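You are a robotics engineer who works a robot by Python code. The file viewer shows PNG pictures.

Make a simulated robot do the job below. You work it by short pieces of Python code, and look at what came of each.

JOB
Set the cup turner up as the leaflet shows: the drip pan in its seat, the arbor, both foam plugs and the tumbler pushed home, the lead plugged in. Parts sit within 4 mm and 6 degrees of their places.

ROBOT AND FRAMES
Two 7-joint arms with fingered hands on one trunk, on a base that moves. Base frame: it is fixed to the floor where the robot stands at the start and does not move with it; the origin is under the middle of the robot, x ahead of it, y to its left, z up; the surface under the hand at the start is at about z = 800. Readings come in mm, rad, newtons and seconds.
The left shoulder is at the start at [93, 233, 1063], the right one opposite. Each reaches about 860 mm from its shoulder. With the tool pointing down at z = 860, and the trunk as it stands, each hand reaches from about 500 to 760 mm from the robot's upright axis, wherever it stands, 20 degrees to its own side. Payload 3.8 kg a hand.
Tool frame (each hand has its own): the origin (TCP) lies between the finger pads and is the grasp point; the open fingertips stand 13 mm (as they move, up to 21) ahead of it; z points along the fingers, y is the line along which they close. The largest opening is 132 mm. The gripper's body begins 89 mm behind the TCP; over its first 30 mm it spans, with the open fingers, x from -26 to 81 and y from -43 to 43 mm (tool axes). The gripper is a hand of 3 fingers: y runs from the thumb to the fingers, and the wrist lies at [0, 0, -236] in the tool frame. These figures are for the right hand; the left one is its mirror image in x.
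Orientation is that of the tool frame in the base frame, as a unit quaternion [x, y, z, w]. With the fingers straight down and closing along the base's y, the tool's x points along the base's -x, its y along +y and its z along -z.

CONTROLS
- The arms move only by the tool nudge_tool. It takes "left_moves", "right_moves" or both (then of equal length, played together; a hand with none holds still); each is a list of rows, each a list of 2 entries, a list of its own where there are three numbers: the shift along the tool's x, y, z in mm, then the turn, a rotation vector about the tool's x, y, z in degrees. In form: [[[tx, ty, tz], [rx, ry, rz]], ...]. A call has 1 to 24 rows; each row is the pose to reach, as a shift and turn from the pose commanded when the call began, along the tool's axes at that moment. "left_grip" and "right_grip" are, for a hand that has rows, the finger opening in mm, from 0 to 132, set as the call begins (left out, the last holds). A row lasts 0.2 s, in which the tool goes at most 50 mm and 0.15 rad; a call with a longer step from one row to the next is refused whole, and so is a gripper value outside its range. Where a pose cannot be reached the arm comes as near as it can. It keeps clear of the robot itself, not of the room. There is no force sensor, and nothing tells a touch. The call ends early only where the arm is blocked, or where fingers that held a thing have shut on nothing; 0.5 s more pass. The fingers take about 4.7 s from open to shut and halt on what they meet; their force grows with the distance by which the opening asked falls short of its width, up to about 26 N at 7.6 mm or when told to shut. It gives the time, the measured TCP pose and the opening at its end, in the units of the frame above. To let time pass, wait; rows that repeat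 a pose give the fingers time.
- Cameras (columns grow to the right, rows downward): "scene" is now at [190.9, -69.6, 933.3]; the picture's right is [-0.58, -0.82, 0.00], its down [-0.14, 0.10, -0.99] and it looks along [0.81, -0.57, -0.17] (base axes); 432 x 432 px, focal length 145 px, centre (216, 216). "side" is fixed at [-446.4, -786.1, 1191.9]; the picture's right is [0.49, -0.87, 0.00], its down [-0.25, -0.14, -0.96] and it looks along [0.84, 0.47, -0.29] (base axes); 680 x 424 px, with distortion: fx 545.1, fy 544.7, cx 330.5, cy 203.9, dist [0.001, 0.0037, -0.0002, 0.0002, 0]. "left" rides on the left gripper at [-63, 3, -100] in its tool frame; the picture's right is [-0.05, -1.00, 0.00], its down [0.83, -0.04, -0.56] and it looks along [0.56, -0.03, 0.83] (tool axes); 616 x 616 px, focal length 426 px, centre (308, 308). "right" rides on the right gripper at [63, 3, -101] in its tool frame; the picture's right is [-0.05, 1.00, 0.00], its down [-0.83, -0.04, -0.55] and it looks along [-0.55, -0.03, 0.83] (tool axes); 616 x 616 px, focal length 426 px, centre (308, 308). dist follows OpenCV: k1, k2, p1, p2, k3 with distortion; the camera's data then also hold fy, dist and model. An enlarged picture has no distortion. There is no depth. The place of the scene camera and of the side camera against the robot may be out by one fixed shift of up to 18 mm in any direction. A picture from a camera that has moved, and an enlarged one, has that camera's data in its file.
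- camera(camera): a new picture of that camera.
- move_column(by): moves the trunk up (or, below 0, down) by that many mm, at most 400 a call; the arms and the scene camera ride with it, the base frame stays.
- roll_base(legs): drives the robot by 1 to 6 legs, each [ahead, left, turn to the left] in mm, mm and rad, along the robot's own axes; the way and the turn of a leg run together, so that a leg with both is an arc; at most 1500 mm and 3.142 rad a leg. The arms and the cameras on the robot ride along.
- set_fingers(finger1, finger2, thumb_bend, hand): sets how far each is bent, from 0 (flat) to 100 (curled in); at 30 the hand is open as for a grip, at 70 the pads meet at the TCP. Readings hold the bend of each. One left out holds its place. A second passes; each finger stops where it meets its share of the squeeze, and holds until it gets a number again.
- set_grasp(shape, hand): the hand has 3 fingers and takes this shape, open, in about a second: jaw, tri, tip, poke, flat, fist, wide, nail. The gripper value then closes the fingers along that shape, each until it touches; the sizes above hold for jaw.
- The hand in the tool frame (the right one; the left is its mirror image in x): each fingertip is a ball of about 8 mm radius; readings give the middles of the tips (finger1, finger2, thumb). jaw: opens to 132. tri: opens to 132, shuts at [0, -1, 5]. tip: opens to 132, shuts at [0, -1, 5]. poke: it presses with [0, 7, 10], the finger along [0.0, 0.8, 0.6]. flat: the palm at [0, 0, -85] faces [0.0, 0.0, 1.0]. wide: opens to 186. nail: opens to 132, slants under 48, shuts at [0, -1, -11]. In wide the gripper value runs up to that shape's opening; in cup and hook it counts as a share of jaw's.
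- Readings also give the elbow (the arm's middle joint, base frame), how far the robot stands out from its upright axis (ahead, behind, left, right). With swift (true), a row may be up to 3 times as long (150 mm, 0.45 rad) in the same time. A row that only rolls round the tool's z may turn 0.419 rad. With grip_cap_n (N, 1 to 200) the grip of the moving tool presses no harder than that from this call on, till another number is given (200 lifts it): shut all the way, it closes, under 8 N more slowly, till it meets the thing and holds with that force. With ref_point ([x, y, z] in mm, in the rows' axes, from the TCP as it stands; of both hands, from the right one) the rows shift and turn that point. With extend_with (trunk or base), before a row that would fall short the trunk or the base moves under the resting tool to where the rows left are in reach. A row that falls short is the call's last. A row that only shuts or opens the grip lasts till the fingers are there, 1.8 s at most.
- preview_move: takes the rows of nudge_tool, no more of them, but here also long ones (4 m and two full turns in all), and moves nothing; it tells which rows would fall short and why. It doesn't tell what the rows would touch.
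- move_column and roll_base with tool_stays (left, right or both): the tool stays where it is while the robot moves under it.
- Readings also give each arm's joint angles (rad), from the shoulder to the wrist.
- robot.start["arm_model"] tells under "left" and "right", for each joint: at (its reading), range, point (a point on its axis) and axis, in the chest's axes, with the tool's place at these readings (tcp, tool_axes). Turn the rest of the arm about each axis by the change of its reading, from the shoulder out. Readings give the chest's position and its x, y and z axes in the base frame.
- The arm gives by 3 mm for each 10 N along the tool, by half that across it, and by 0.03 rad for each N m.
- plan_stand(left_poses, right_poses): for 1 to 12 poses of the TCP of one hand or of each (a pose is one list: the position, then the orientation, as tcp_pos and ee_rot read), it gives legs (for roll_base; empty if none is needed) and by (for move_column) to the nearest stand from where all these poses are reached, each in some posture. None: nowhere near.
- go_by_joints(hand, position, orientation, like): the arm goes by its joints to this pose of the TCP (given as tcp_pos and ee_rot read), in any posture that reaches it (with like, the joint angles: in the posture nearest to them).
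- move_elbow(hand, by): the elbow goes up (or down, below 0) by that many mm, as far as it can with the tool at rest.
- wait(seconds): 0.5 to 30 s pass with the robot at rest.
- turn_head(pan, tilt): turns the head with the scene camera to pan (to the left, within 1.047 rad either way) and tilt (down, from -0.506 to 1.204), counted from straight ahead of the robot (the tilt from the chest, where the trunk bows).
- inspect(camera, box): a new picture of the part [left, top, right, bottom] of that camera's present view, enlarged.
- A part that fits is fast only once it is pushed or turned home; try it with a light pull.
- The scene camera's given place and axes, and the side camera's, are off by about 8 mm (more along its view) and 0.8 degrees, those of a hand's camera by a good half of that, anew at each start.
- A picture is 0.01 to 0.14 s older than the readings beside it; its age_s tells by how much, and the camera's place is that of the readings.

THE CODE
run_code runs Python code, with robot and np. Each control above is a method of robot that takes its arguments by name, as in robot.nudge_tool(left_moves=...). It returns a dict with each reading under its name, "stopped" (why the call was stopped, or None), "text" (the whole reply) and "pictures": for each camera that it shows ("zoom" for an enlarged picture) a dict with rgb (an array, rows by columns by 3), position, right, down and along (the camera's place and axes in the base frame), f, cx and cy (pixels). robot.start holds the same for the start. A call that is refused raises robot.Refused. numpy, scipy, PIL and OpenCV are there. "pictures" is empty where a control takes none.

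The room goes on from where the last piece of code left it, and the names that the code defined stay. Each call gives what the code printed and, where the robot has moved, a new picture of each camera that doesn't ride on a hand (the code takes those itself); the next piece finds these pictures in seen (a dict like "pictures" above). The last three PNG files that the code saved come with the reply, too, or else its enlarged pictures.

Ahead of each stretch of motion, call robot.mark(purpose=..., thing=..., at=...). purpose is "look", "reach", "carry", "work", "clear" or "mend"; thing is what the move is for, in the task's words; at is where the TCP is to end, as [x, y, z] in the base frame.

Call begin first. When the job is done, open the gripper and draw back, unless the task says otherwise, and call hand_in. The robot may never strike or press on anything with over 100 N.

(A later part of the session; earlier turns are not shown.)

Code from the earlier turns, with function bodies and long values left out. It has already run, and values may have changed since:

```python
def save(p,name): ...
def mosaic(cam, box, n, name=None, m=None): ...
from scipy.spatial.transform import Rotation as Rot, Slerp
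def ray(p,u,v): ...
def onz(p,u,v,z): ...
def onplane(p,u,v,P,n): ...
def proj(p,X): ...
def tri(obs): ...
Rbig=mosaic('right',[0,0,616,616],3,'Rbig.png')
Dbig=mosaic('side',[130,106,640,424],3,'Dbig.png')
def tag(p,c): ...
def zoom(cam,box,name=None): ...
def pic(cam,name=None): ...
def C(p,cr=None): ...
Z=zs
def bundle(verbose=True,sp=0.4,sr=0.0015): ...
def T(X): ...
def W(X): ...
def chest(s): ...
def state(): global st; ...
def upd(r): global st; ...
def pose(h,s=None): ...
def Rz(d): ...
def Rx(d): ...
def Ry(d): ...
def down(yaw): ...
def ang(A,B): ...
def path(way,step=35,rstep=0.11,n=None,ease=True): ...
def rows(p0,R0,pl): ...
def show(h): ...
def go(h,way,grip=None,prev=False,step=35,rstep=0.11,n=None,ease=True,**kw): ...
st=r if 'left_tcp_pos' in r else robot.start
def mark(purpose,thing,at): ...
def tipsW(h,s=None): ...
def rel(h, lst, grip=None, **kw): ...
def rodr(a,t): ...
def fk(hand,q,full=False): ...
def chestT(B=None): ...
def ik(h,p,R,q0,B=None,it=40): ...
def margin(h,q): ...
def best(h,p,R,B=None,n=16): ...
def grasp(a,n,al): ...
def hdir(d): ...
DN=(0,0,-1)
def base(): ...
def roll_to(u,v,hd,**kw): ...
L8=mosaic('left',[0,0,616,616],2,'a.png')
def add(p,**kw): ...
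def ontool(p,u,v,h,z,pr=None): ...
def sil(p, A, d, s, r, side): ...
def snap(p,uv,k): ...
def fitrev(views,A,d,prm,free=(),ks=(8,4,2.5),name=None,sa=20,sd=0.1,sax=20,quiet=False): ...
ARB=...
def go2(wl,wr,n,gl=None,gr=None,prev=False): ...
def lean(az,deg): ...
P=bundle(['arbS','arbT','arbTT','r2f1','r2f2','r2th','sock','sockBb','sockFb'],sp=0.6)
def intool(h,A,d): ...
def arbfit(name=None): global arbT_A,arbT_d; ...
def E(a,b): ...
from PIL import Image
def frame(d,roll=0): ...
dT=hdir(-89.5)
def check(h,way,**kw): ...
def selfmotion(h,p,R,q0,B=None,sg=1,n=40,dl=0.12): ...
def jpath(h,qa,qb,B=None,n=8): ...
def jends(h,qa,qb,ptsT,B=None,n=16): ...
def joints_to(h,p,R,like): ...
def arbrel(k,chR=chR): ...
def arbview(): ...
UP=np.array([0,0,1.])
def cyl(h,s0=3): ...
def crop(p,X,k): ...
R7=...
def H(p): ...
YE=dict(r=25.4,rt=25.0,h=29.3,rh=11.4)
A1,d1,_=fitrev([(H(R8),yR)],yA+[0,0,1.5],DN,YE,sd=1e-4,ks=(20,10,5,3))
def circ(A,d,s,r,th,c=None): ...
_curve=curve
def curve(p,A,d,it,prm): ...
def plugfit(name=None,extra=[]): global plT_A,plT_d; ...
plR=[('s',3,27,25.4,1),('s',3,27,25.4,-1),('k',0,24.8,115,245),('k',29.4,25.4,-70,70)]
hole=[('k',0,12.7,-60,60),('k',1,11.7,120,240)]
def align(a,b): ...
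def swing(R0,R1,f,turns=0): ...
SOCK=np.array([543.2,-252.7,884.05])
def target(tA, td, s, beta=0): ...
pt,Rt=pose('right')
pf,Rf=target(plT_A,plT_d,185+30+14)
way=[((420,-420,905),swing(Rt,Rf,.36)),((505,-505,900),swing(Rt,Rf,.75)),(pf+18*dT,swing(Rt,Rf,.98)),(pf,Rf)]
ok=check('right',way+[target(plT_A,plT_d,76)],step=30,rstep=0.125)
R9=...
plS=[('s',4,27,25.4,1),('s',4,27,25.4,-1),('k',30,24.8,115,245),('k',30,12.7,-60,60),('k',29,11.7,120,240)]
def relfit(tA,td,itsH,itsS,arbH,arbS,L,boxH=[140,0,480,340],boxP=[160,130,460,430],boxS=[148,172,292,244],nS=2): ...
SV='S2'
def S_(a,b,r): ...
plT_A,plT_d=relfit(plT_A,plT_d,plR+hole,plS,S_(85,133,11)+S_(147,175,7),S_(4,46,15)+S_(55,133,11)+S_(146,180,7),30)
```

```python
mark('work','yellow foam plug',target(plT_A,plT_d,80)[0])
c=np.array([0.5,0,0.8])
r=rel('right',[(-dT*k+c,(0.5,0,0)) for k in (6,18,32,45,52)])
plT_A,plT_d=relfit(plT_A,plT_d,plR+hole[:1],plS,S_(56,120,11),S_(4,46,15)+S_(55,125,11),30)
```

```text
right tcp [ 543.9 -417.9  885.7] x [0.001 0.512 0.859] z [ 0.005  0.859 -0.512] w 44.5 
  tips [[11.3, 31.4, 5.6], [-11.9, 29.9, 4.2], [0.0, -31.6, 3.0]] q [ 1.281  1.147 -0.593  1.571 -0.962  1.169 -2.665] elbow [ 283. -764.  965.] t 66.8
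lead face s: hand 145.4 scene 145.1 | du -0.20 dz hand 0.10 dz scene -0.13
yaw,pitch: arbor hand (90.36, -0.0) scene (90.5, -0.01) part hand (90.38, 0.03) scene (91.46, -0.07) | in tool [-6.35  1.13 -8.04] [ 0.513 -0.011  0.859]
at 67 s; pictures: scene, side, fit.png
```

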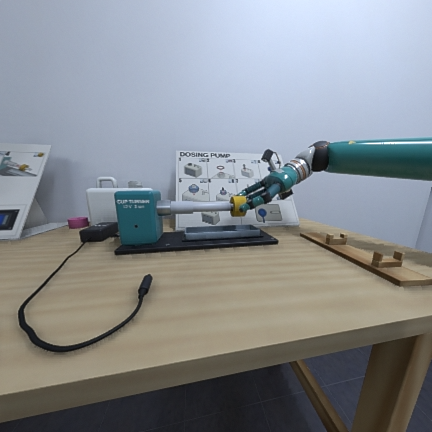

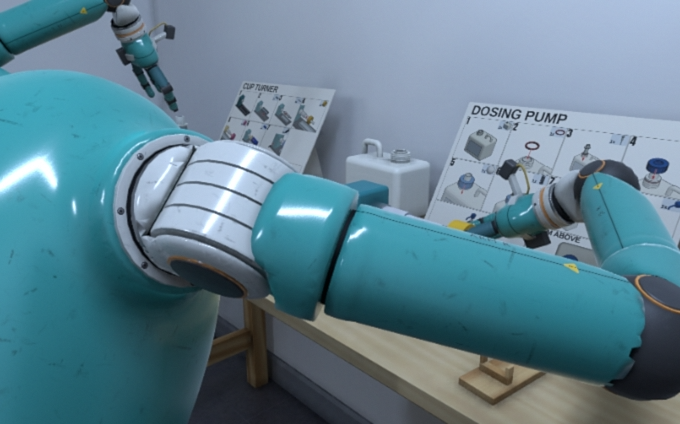

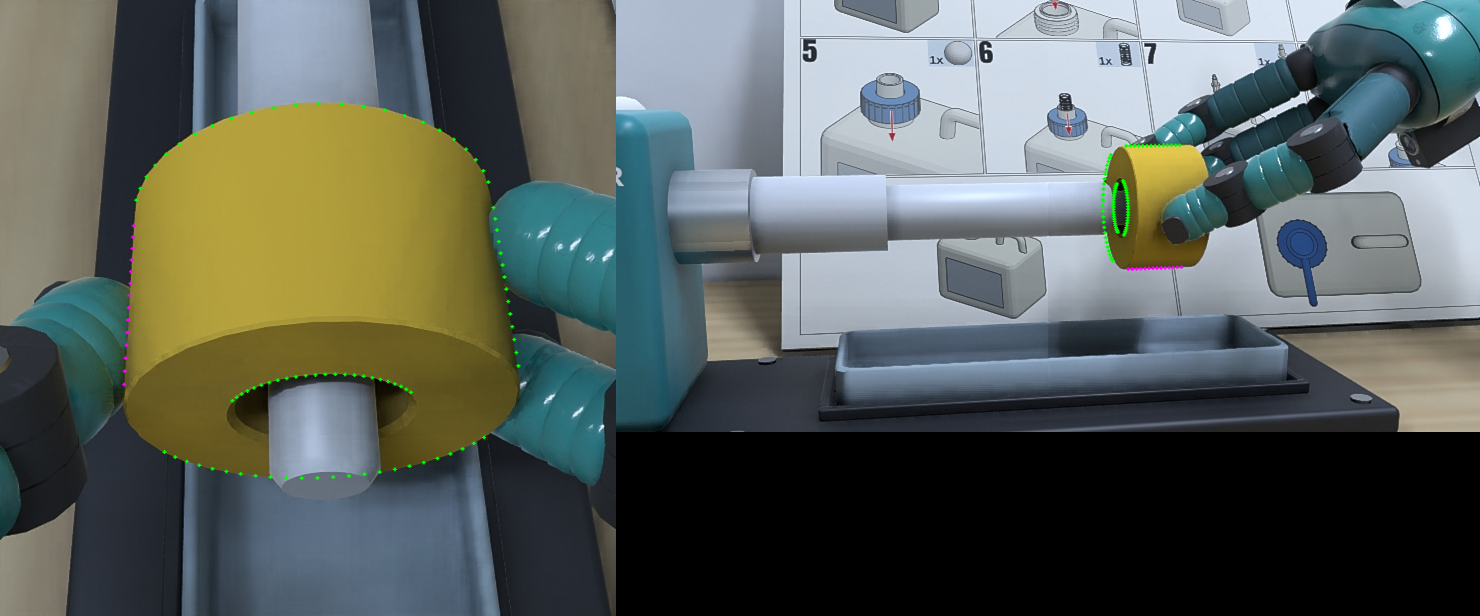

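```python
c=np.array([0.2,0,0.1])
r=rel('right',[-dT*k+c for k in (4,9,16,26,38,50,62,70)])
plT_A,plT_d=relfit(plT_A,plT_d,plR,plS[:4],S_(10,46,15)+S_(112,133,11),S_(4,46,15)+S_(146,180,7),30,boxH=[80,0,540,460])
```

```text
right tcp [ 543.3 -348.4  885.2] x [-0.     0.512  0.859] z [ 0.007  0.859 -0.512] w 44.0 
  tips [[11.3, 31.4, 5.6], [-11.9, 29.9, 4.2], [0.2, -30.1, 3.0]] q [ 1.377  1.052 -0.696  1.627 -1.059  1.051 -2.529] elbow [ 307. -737.  963.] t 68.8
lead face s: hand 75.7 scene 76.7 | du -0.45 dz hand -0.68 dz scene -0.40
yaw,pitch: arbor hand (90.31, 0.01) scene (90.51, 0.02) part hand (90.49, -0.93) scene (92.74, -0.19) | in tool [-6.23  1.37 -7.92] [ 0.498 -0.015  0.867]
at 69 s; pictures: scene, side, fit.png
```

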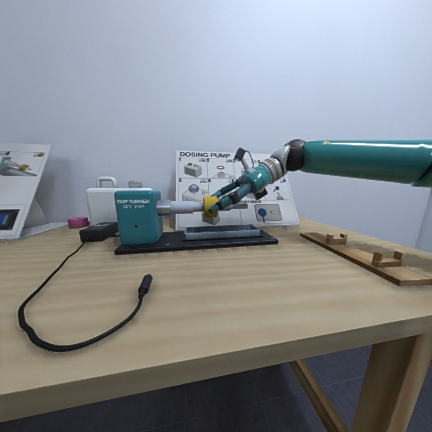

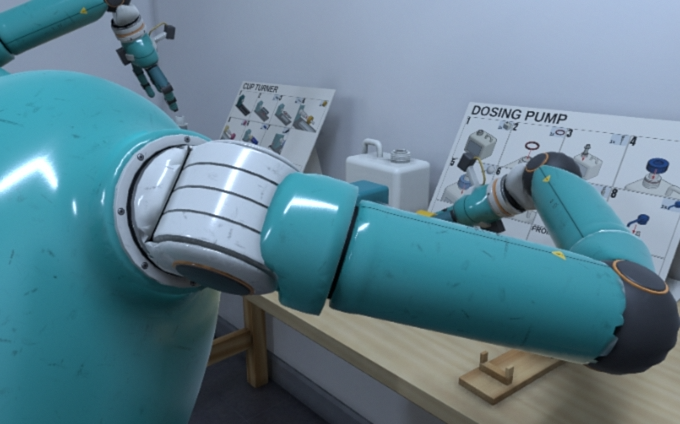

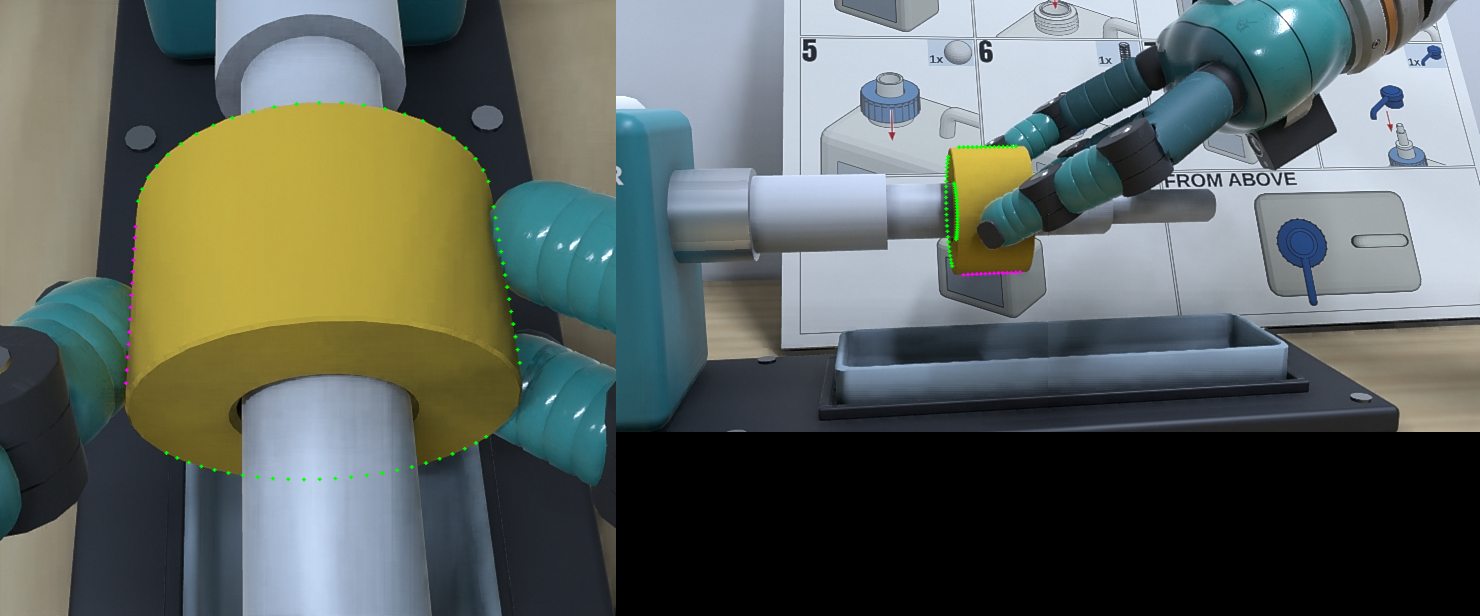

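```python
def sview(name='b.png',crop_=(30,120,530,300),k=3):
    S=mosaic('scene',[148,172,292,244],2,m=1); S['vid']=SV; l,t,r_,b=crop_
    Image.fromarray(S['rgb'][t:b,l:r_]).resize(((r_-l)*k,(b-t)*k),Image.BICUBIC).save(name); return S
c=np.array([0.4,0,0.4])
r=rel('right',[-dT*k+c for k in (5,12,18,23,26.5,29.5)])
Ra=zoom('right',[160,130,460,430],'a.png'); Sa=sview()
```

```text
right tcp [ 543.8 -322.1  885.5] x [0.001 0.513 0.858] z [ 0.01   0.858 -0.513] w 44.0 
  tips [[11.3, 31.4, 5.6], [-11.9, 29.9, 4.2], [-0.2, -31.3, 4.0]] q [ 1.414  1.004 -0.728  1.63  -1.108  1.019 -2.473] elbow [ 321. -722.  958.] t 70.2
at 70 s; pictures: scene, side, a.png, b.png
```

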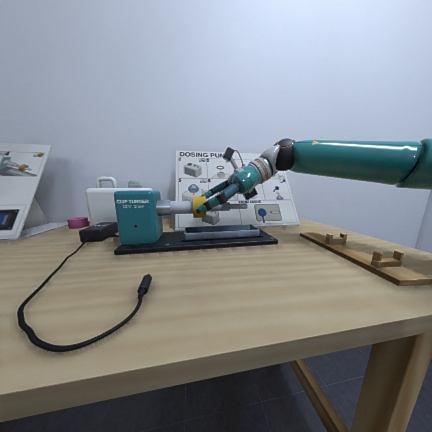

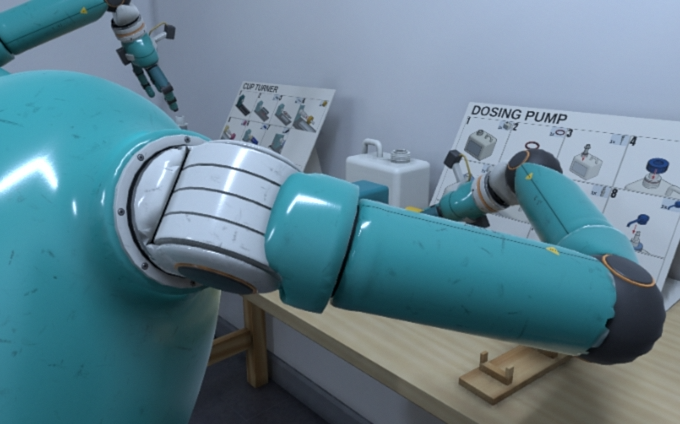

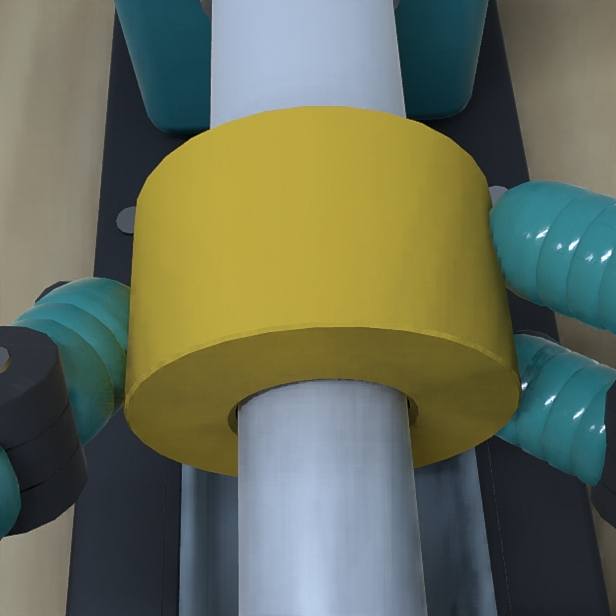

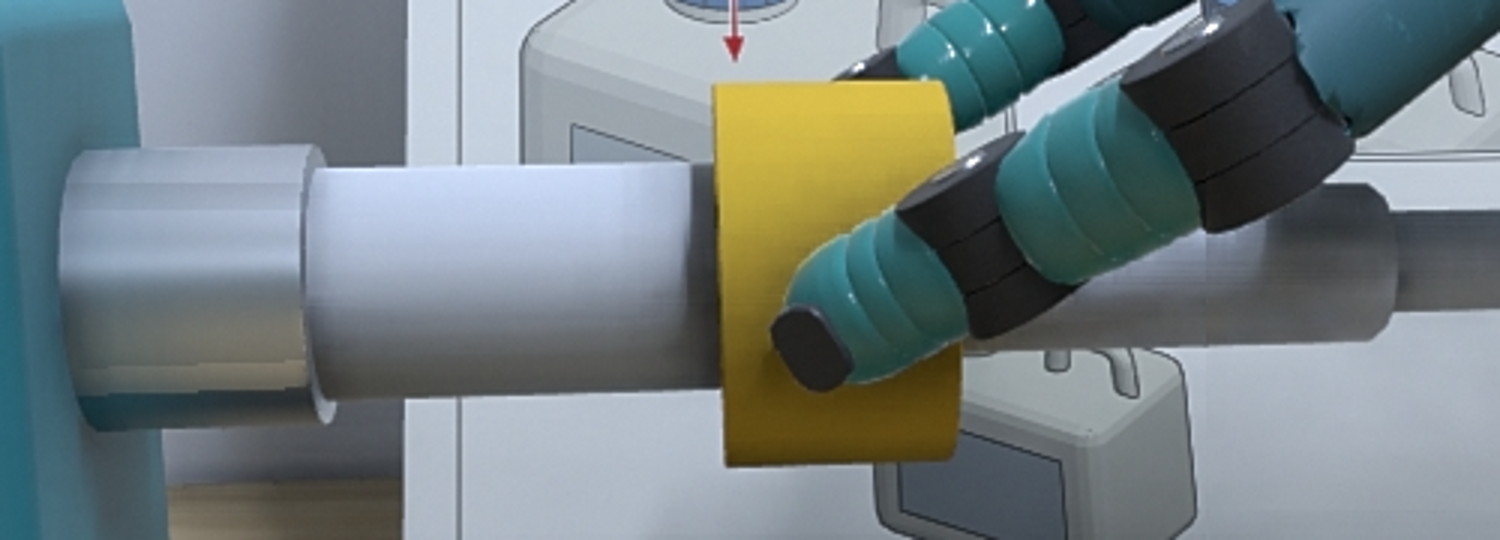

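```python
r=rel('right',[dT*k for k in (3,5.6)])
Sb=sview('c.png')
Image.fromarray(np.vstack([Sa['rgb'][135:285,30:430],Sb['rgb'][135:285,30:430]])).resize((1200,900),Image.BICUBIC).save('c.png')
```

```text
right tcp [ 543.6 -324.   886.3] x [0.    0.509 0.861] z [ 0.004  0.86  -0.509] w 44.6 
  tips [[11.3, 31.4, 5.6], [-11.9, 29.9, 4.2], [-0.2, -31.3, 4.0]] q [ 1.408  1.007 -0.724  1.628 -1.103  1.021 -2.48 ] elbow [ 320. -721.  959.] t 71.0
at 71 s; pictures: scene, side, c.png
```

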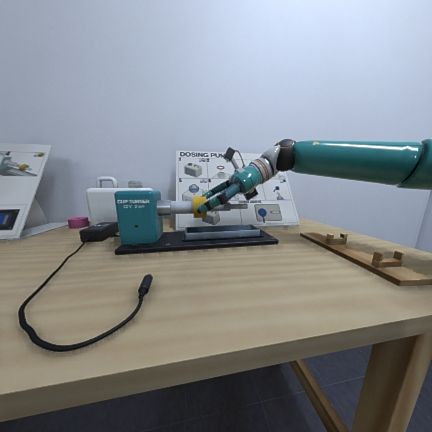

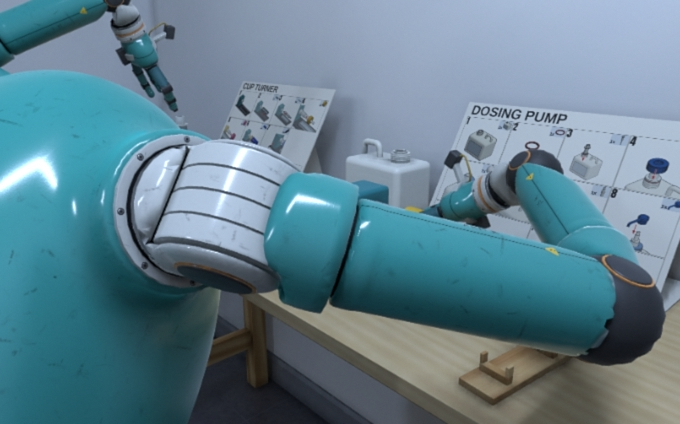

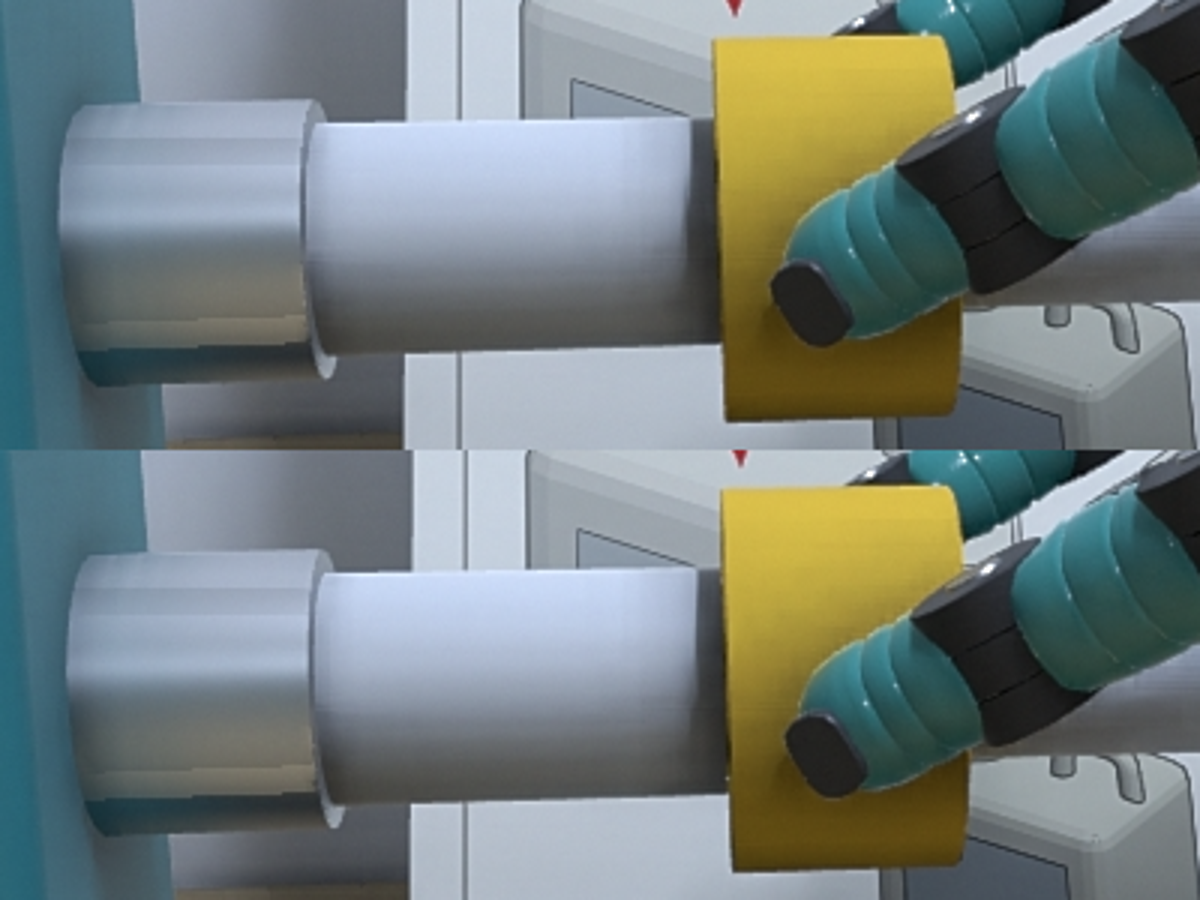

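```python
pr=(np.array([377.9,-318.9,862.4])+[-1.5,0,0],grasp(DN,hdir(-45),33))
def toolx(p,u,v,x,pr):
    pt,Rt=pr; return ((T(onplane(C(p),u,v,W(pt+Rt[:,0]*x),W(Rt[:,0])))-pt)@Rt).round(1)
print('w68 thumb joints',toolx(Z['s5'],217,177,-11,pr),toolx(Z['s5'],192,190,-11,pr),toolx(Z['s5'],203,298,-10,pr),'finger',toolx(Z['s5'],626,186,-22,pr),toolx(Z['s5'],675,185,-22,pr),toolx(Z['s5'],559,365,-21,pr))
pr=(np.array([543.,-469.8,885.]),grasp((0,1,0),UP,31.3))
print('w44 thumb joint',toolx(R9,15,800,11,pr),toolx(R9,297,614,10,pr),toolx(R9,1022,484,21,pr))
pr=(np.array([542.4,-371.4,993.7]),down(-89.4))
for uv in [(130,151),(131,219),(155,240),(243,200),(325,193),(297,238),(280,217),(307,176),(150,100),(248,100),(158,265),(150,130)]:
    print(uv,((T(onplane(C(Z['s2_hand']),*uv,W(pr[0]),W(pr[1][:,1])))-pr[0])@pr[1]).round(0),end='; ')
pr=(np.array([490.6,254.6,908.5]),down(6.2)); print()
print('w86',[toolx(Z['s1_b'],*uv,0,pr) for uv in [(351,125),(581,110),(650,262),(575,160),(295,270),(400,0),(545,10)]])
print('jug left face',T(onz(C(L8),322,970,799)),T(onplane(C(Rbig),1247,1440,W([0,0,925]),UP)),T(onz(C(Rbig),1200,1225,806)))
print('jug sil s2',[T(onplane(C(Z['s2_pink']),*uv,W([u,0,0]),W([1,0,0]))) for uv,u in [((230,100),700)]])
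print('handle',T(tri([(C(Rbig),1178,1625),(C(Dbig),940,143)])[0]),T(tri([(C(Rbig),1062,1607),(C(Dbig),993,153)])[0]))
print('leaflet edge',T(tri([(C(Rbig),1533,1164),(C(L8),446,1083)])[0]))
Image.fromarray(Z['s2_pink']['rgb']).save('a.png')
```

```text
w68 thumb joints [-11.  -58.2 -48.2] [-11.  -65.5 -43.8] [-10.  -46.2 -15.9] finger [-22.   57.6 -47.4] [-22.   66.  -48.2] [-21.   54.4 -14. ]
w44 thumb joint [ 11.  -51.7 -46.9] [ 10.  -36.7 -17.1] [ 21.   45.  -14.6]
(130, 151) [  42.   -0. -137.]; (131, 219) [  42.    0. -101.]; (155, 240) [ 27.   0. -90.]; (243, 200) [ -29.    0. -117.]; (325, 193) [ -83.    0. -126.]; (297, 238) [-66.   0. -98.]; (280, 217) [ -54.    0. -110.]; (307, 176) [ -71.    0. -134.]; (150, 100) [  29.   -0. -165.]; (248, 100) [ -31.    0. -171.]; (158, 265) [ 25.  -0. -77.]; (150, 130) [  30.    0. -149.]; 
w86 [array([   0. ,   48.4, -109.8]), array([   0. ,  -45.7, -105.5]), array([  0. , -71.3, -50. ]), array([ -0. , -44. , -87.9]), array([ -0. ,  75.8, -50.9]), array([   0. ,   26.5, -156.1]), array([   0. ,  -31.8, -142.9])]
jug left face [687.615  19.574 799.   ] [675.783   4.199 925.   ] [693.248  16.812 806.   ]
jug sil s2 [array([700.   ,  18.816, 872.193])]
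handle [738.066   0.097 957.022] [738.111 -42.886 957.403]
leaflet edge [622.135 138.658 799.62 ]
at 71 s; pictures: a.png
```

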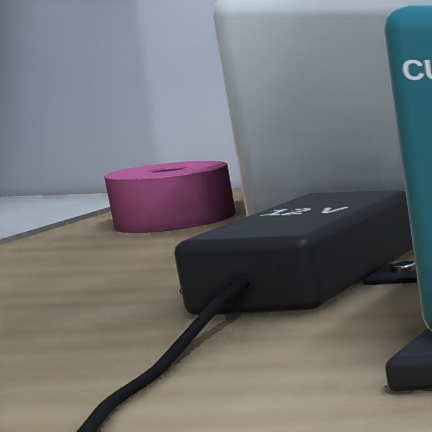

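```python
print('other table',T(onz(C(R7),440,905,760)),T(onz(C(R7),760,850,760)))
Rp=grasp(DN,hdir(-62),0)
print([(round(a[0],2),a[1].round(2),a[2].round(0)) for a in best('right',(744.5,84.4,820),Rp,(20,20,30))[:3]])
pt,Rt=pose('right'); Rtr=grasp(DN,hdir(-45),0)
p1=pt-2.3*dT
way=[(p1+[0,-35,45],swing(Rt,Rtr,.05)),((545,-450,975),swing(Rt,Rtr,.5)),((555,-550,990),Rtr)]
pl=[(p1,Rt)]*2+path([(p1,Rt)]+way,n=22)
t=robot.preview_move(right_moves=rows(pt,Rt,pl))['text']; print(t)
print(max(ang(pl[i][1],pl[i+1][1]) for i in range(23)))
```

```text
other table [-430.361 1044.447  760.   ] [-416.697  281.41   760.   ]
[(np.float64(0.66), array([ 2.1 ,  1.04, -1.78,  1.01, -1.2 ,  1.35,  0.39]), array([ 537., -124., 1111.])), (np.float64(0.64), array([ 2.08,  1.04, -1.73,  1.01, -1.23,  1.37,  0.4 ]), array([ 538., -126., 1107.])), (np.float64(0.6), array([ 2.03,  1.04, -1.62,  1.01, -1.3 ,  1.41,  0.41]), array([ 539., -129., 1096.]))]
every row is in reach
right fingertips at the last pose, as now bent (base frame): [[308.0, -732.0, 986.0], [298.0, -710.0, 986.0], [359.0, -695.0, 987.0]]
0.1262485915763809
at 71 s; pictures: scene, side
```

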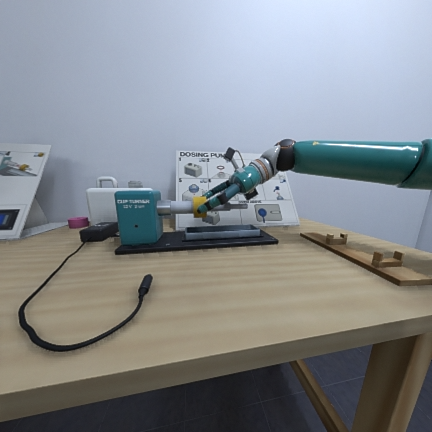

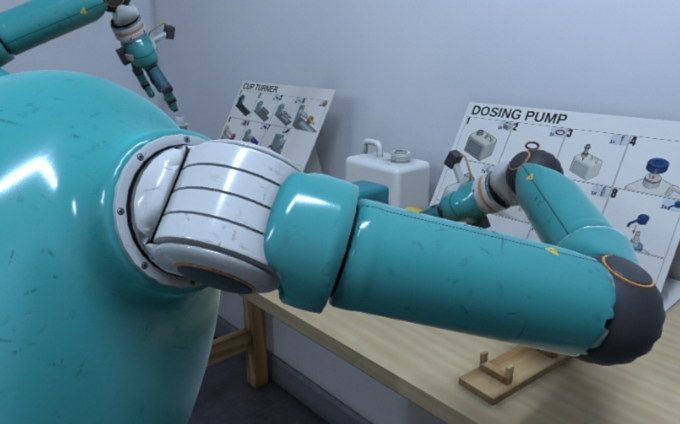

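```python
mark('clear','yellow foam plug',way[-1][0])
r=upd(robot.nudge_tool(right_moves=rows(pt,Rt,pl),right_grip=59)); show('right')
Z['s8']=sview('b.png',(30,110,700,330),2)
R10=mosaic('right',[0,0,616,616],2); R10['vid']='R10'
if not r.get('stopped'):
    mark('reach','pink foam plug',(744.5,84.4,820))
    r=roll_to(20,20,30); show('right')
    upd(robot.turn_head(pan=-0.55,tilt=0.15))
    R11=mosaic('right',[0,0,616,616],2,'a.png'); R11['vid']='R11'
```

```text
right tcp [ 554.9 -550.   989.4] x [ 0.708 -0.706  0.004] z [ 0.003 -0.003 -1.   ] w 58.2 
  tips [[12.1, 37.4, 5.0], [-11.5, 37.1, 4.7], [-0.7, -37.9, 4.1]] q [ 2.149  1.236 -1.227  1.45  -1.353  1.82  -0.052] elbow [ 324. -721. 1143.] t 76.1
base [19.  20.7 30.1]
right tcp [641.2  82.1 989.9] x [ 0.969 -0.248  0.006] z [ 0.006  0.    -1.   ] w 58.2 
  tips [[12.1, 37.4, 5.0], [-11.5, 37.1, 4.7], [-0.7, -37.9, 4.1]] q [ 2.149  1.237 -1.227  1.454 -1.353  1.82  -0.054] elbow [ 530. -182. 1147.] t 79.4
at 81 s; pictures: scene, side, b.png, a.png
```

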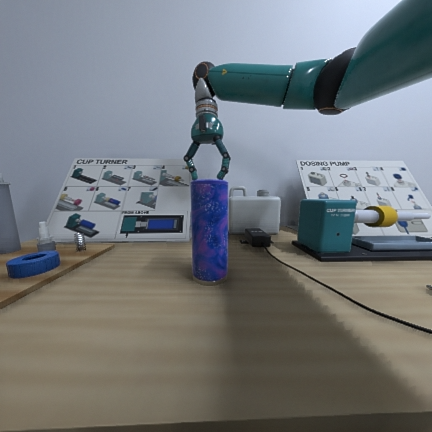

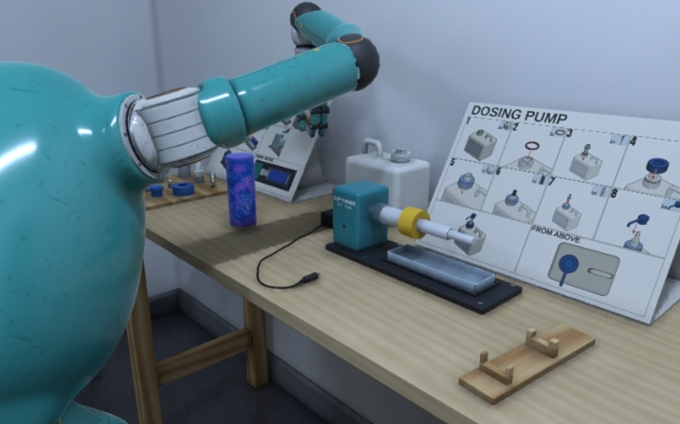

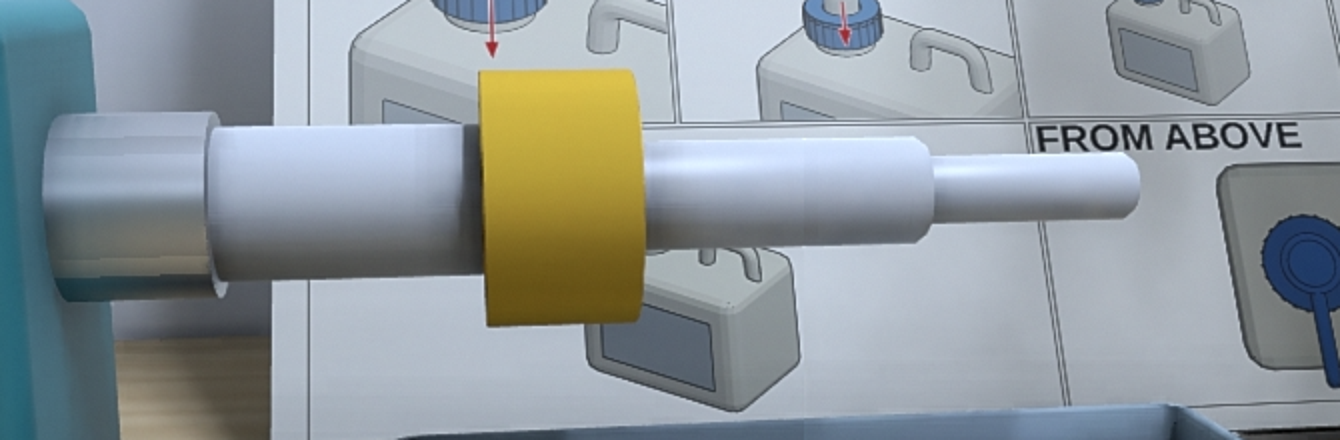

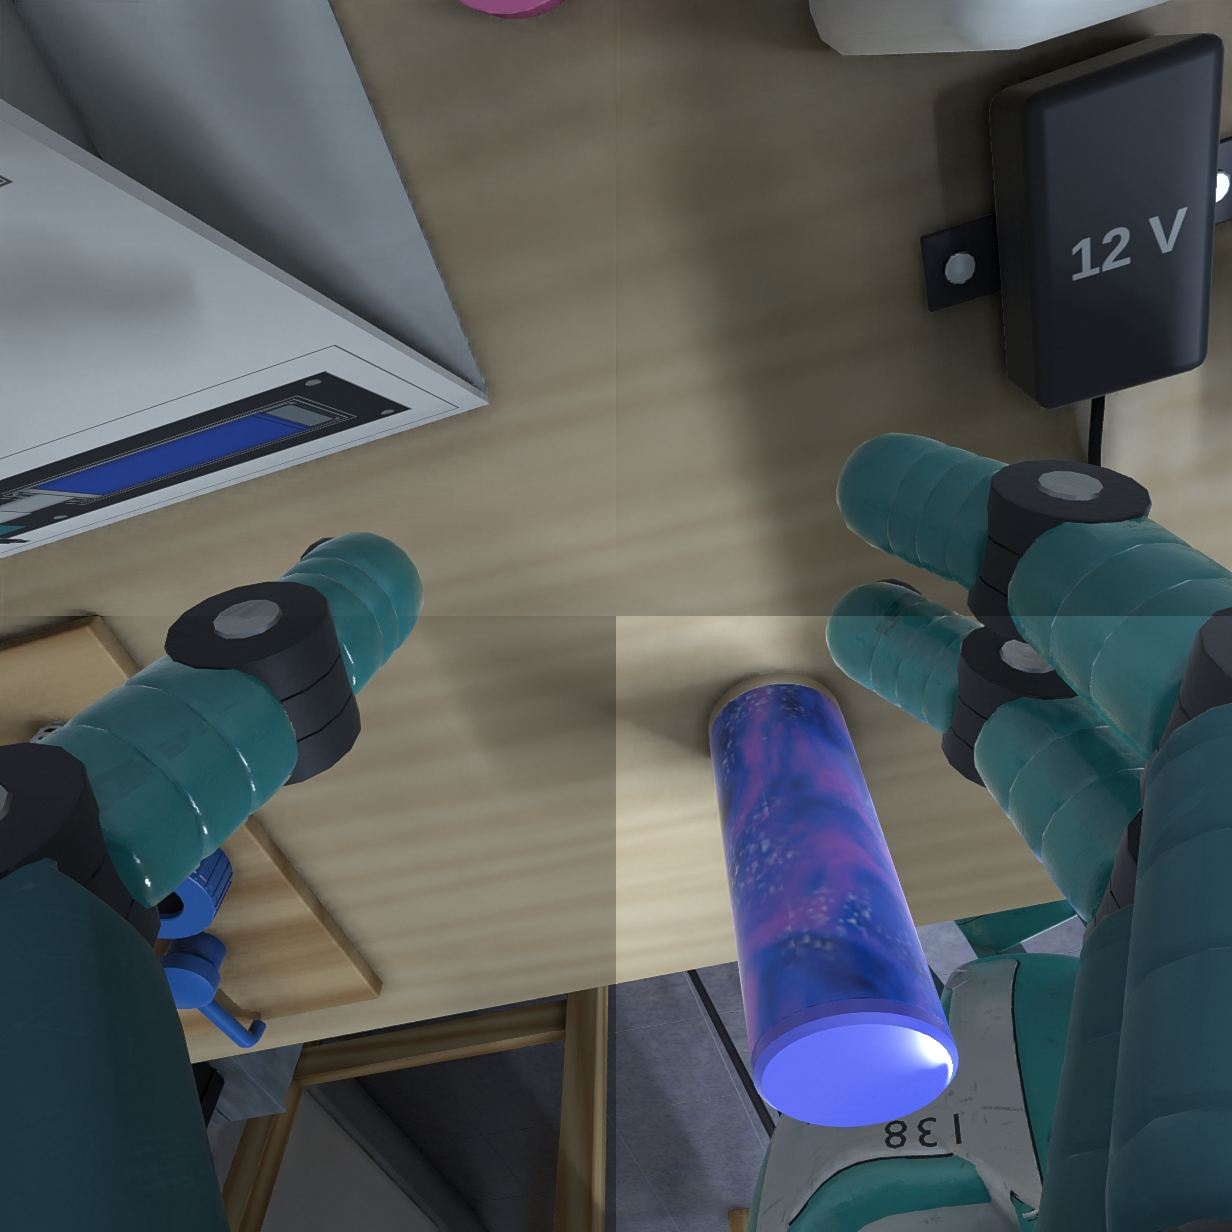

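```python
Z['s9']=mosaic('scene',[160,110,304,254],2,'a.png'); Z['s9']['vid']='S9'
Z['s9_m']=mosaic('scene',[288,190,432,262],2,m=1); Z['s9_m']['vid']='S9'
Z['s9_leaf']=mosaic('scene',[50,150,194,294],2,'leaf.png'); Z['s9_leaf']['vid']='S9'
Z['d_j']=zoom('side',[290,120,460,226],'b.png')
p=C(R11)
print('psL',T(onz(p,960,268,803.8)),T(P['psL']),'clBR',T(onz(p,391,411,T(P['clBR'])[2])),T(P['clBR']))
n=np.cross(P['clTR']-P['clBR'],P['clBL']-P['clBR']); n/=np.linalg.norm(n)
print('edge',[T(onplane(p,*uv,P['clBR'],n)).round(1) for uv in [(487,404),(250,262),(0,117)]],T(onz(p,330,0,801)))
print('jug',T(onz(p,809,0,811)),T(onz(p,845,55,811)),'pink',T(onz(p,520,17,799)))
```

```text
psL [615.628 -20.688 803.8  ] [617.099 -19.381 804.587] clBR [632.749 161.471 828.563] [634.031 164.055 828.563]
edge [array([617.7, 139.2, 799.3]), array([690.2, 137.5, 925.8]), array([716. , 137.6, 970.8])] [736.761 137.031 801.   ]
jug [697.585  13.541 811.   ] [682.64    6.403 811.   ] pink [717.736  88.759 799.   ]
at 81 s; pictures: a.png, leaf.png, b.png
```

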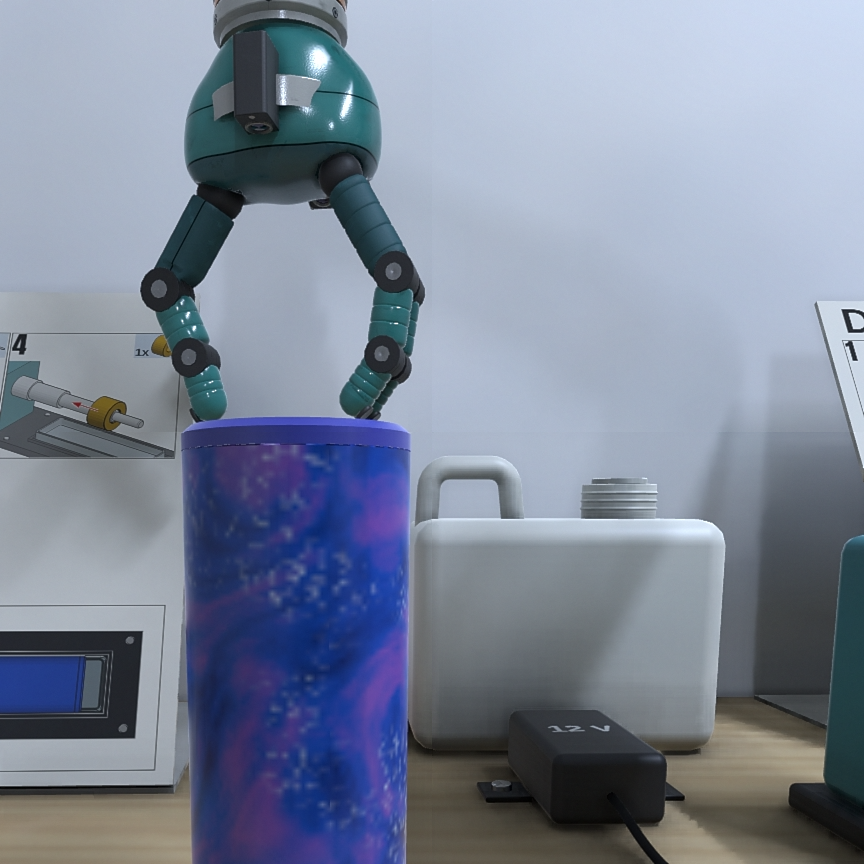

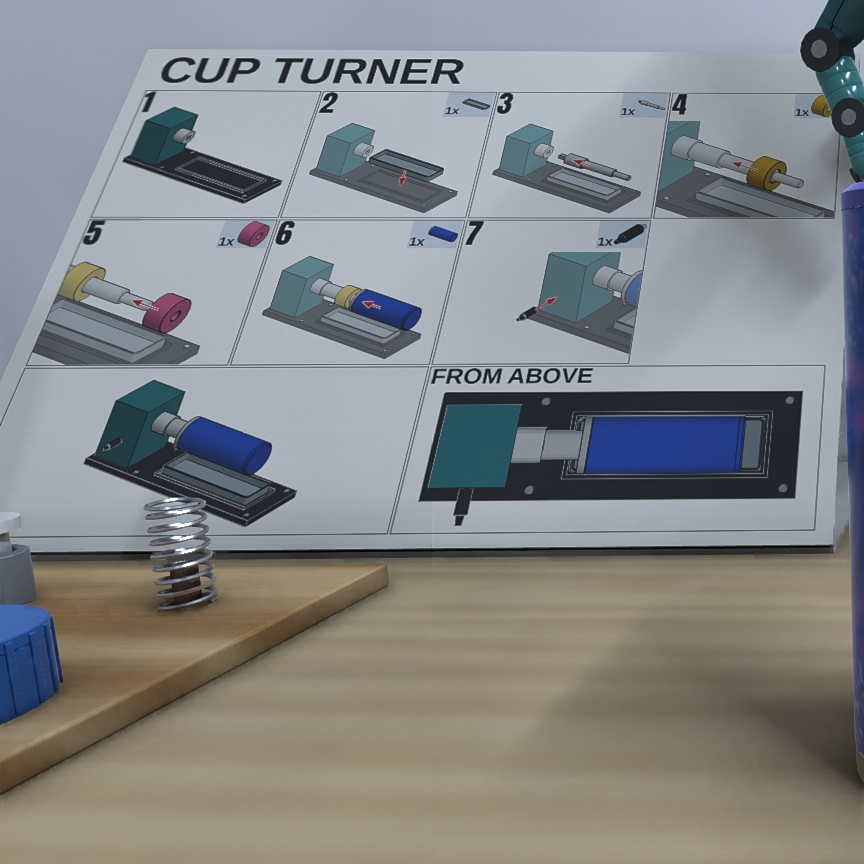

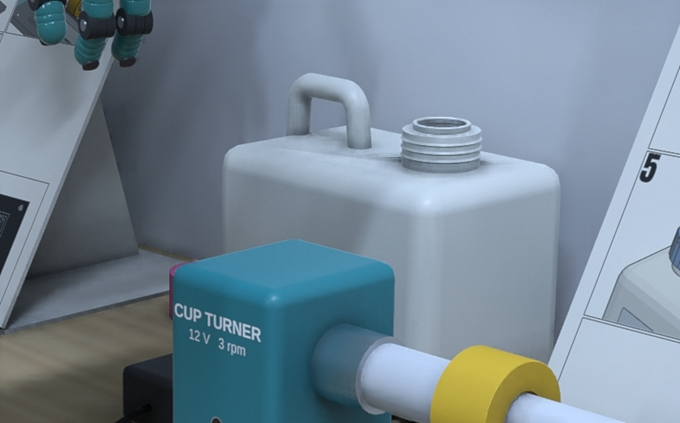

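```python
def handmodel(w):
    S=[]; ky=51.5+(w-44)*0.27; ty=(w+17)/2
    def seg(a,b,r,n=5): S.extend([(*x,r) for x in np.linspace(a,b,n)])
    for x,sg,dy in((12,1,13),(-12,1,13),(0,-1,5)):
        seg((x,sg*ty,4.5),(x,sg*(ty+dy),-15),9.5);seg((x,sg*(ty+dy),-15),(x,sg*ky,-47),11);seg((x,sg*ky,-47),(x,sg*30,-87),11.5)
    seg((0,-21,-110),(0,21,-110),26);seg((0,0,-135),(0,0,-200),33);seg((0,0,-236),(0,0,-236),42,1)
    for y in(-5,5):
        seg((-35,y,-106),(-35,y,-132),7,3);seg((62,y,-108),(75,y,-126),8,4)
    seg((30,0,-115),(60,0,-115),7,3)
    return np.array(S)
def sdbox(X,lo,hi,r=0):
    lo=np.array(lo,float)+r;hi=np.array(hi,float)-r;q=np.abs(X-(lo+hi)/2)-(hi-lo)/2
    return np.linalg.norm(np.maximum(q,0),axis=1)+np.minimum(q.max(1),0)-r
def sdleaf(X,u0,v0,v1):
    Y=(X-[u0,0,800])@Ry(29.6); return sdbox(Y,(0,v0,0),(4,v1,306))
OBST=dict(jug=lambda X:sdbox(X,(682,-158,799),(794,17,930),10),handle=lambda X:sdbox(X,(730,-52,925),(746,9,966),6),neck=lambda X:sdbox(X,(715,-134,925),(760,-88,954),6),
 cupleaf=lambda X:sdleaf(X,618,137,570),doseleaf=lambda X:sdleaf(X,630,-670,-246),wall=lambda X:838-X[:,0],motor=lambda X:sdbox(X,(501,-223,811),(585,-153,918),4),
 plate=lambda X:sdbox(X,(489,-497,799),(600,-147,811)),pan=lambda X:sdbox(X,(515,-464,811),(574,-280,829)),table=lambda X:sdbox(X,(288,-790,770),(838,600,799)),
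 cradle=lambda X:sdbox(X,(322,-642,799),(537,-574,807)),posts=lambda X:sdbox(X,(352,-628,799),(450,-578,836)))
def clear(p,R,w,names=None):
    S=handmodel(w); X=np.array(p)+S[:,:3]@R.T
    return {k:round(float((f(X)-S[:,3]).min()),1) for k,f in OBST.items() if names is None or k in names}
def clearpath(pl,w,names=None):
    cs=[clear(p,R,w,names) for p,R in pl]; return {k:min(c[k] for c in cs) for k in cs[0]}
for az in(-50,-56,-62,-68,-74):
  for tl in (0,2.5):
    R=Rx(-tl)@grasp(DN,hdir(az),0)
    print(az,tl,clearpath([((743.5,83,z),R) for z in np.arange(818,1000,8)],58,['jug','handle','cupleaf','wall']))
```

```text
-50 0 {'jug': 7.0, 'handle': 27.0, 'cupleaf': 14.4, 'wall': 34.5}
-50 2.5 {'jug': 11.9, 'handle': 28.6, 'cupleaf': 4.6, 'wall': 34.5}
-56 0 {'jug': 3.8, 'handle': 28.7, 'cupleaf': 14.4, 'wall': 37.2}
-56 2.5 {'jug': 9.3, 'handle': 31.5, 'cupleaf': 4.6, 'wall': 37.2}
-62 0 {'jug': 1.3, 'handle': 21.7, 'cupleaf': 13.7, 'wall': 34.2}
-62 2.5 {'jug': 6.8, 'handle': 24.3, 'cupleaf': 4.6, 'wall': 34.2}
-68 0 {'jug': -0.6, 'handle': 14.3, 'cupleaf': 12.7, 'wall': 31.7}
-68 2.5 {'jug': 4.9, 'handle': 16.4, 'cupleaf': 4.6, 'wall': 31.7}
-74 0 {'jug': -1.8, 'handle': 6.4, 'cupleaf': 12.0, 'wall': 29.9}
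-74 2.5 {'jug': 3.6, 'handle': 8.8, 'cupleaf': 4.6, 'wall': 29.9}
at 81 s; pictures: none, as the robot has not moved
```

```python
for az in(-42,-46,-49):
    print(az,clearpath([((743.5,83,z),Rx(-.6)@grasp(DN,hdir(az),0)) for z in np.arange(820,1000,8)],58,['jug','handle','cupleaf','wall']))
Rp=Rx(-.6)@grasp(DN,hdir(-48),0)
way=[((712,78,965),Rp),((743.5,83,872),Rp)]
pt,Rt=pose('right'); cl=clearpath(path([(pt,Rt)]+way,step=8),58); print(cl)
if min(cl.values())>6 and check('right',way+[((743.5,83,820),Rp)]):
    r=go('right',way,step=25)
    R12=mosaic('right',[0,0,616,616],2,'a.png'); R12['vid']='R12'
    Z['s10']=mosaic('scene',[160,120,304,264],2,'b.png'); Z['s10']['vid']='S9'
    pkR=[('k',0,24.8,0,345),('k',29.4,25.4,-60,60)]
    A1,d1,_=fitrev([(H(R12),pkR)],(743.5,83,828.5),DN,YE,sd=1e-4,ks=(24,12,5,3))
    A3,d3,_=fitrev([(R12,pkR)],(743.5,83,828.5),DN,YE,sd=1e-4,ks=(24,12,5,3))
```

```text
-42 {'jug': 5.9, 'handle': 20.0, 'cupleaf': 7.7, 'wall': 27.4}
-46 {'jug': 8.0, 'handle': 23.6, 'cupleaf': 10.8, 'wall': 30.8}
-49 {'jug': 9.7, 'handle': 26.4, 'cupleaf': 12.4, 'wall': 33.5}
{'jug': 8.9, 'handle': 24.9, 'neck': 112.4, 'cupleaf': 5.6, 'doseleaf': 258.8, 'wall': 32.6, 'motor': 202.4, 'plate': 221.3, 'pan': 343.5, 'table': 58.7, 'cradle': 633.5, 'posts': 649.1}
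at 81 s; pictures: none, as the robot has not moved
```

```python
way=[((700,72,972),Rp),((738,80,910),Rp),((743.5,83,872),Rp)]
pt,Rt=pose('right'); cl=clearpath(path([(pt,Rt)]+way,step=8),58); print(cl)
if min(cl.values())>6 and check('right',way+[((743.5,83,820),Rp)]):
    r=go('right',way,step=25)
    R12=mosaic('right',[0,0,616,616],2,'a.png'); R12['vid']='R12'
    Z['s10']=zoom('scene',[160,120,304,264],'b.png'); Z['s10']['vid']='S9'
    pkR=[('k',0,24.8,0,345),('k',29.4,25.4,-60,60)]
    A1,d1,_=fitrev([(H(R12),pkR)],(743.5,83,828.5),DN,YE,sd=1e-4,ks=(24,12,5,3))
    A3,d3,_=fitrev([(R12,pkR)],(743.5,83,828.5),DN,YE,sd=1e-4,ks=(24,12,5,3))
```

```text
{'jug': 9.0, 'handle': 25.4, 'neck': 112.4, 'cupleaf': 14.9, 'doseleaf': 255.0, 'wall': 32.6, 'motor': 200.8, 'plate': 221.3, 'pan': 343.5, 'table': 58.7, 'cradle': 630.3, 'posts': 647.9}
12 rows: every row is in reach
right tcp [743.9  83.5 872.4] x [ 0.669 -0.744  0.004] z [-0.004 -0.009 -1.   ] w 58.2 
  tips [[12.1, 37.4, 5.0], [-11.5, 37.1, 4.7], [-0.7, -37.9, 4.1]] q [ 1.981  1.054 -1.311  0.997 -1.487  1.632  0.185] elbow [ 542. -132. 1092.] t 83.5
A [742.61  83.97 831.72] d [-0.  0. -1.] yaw 103.95 pitch -90.00 {}
 res [(16, 0.7), (24, 0.2)]
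A [742.38  83.08 830.37] d [-0.  0. -1.] yaw 108.46 pitch -90.00 {}
 res [(17, 0.9), (24, 0.2)]
at 83 s; pictures: scene, side, a.png, b.png
```

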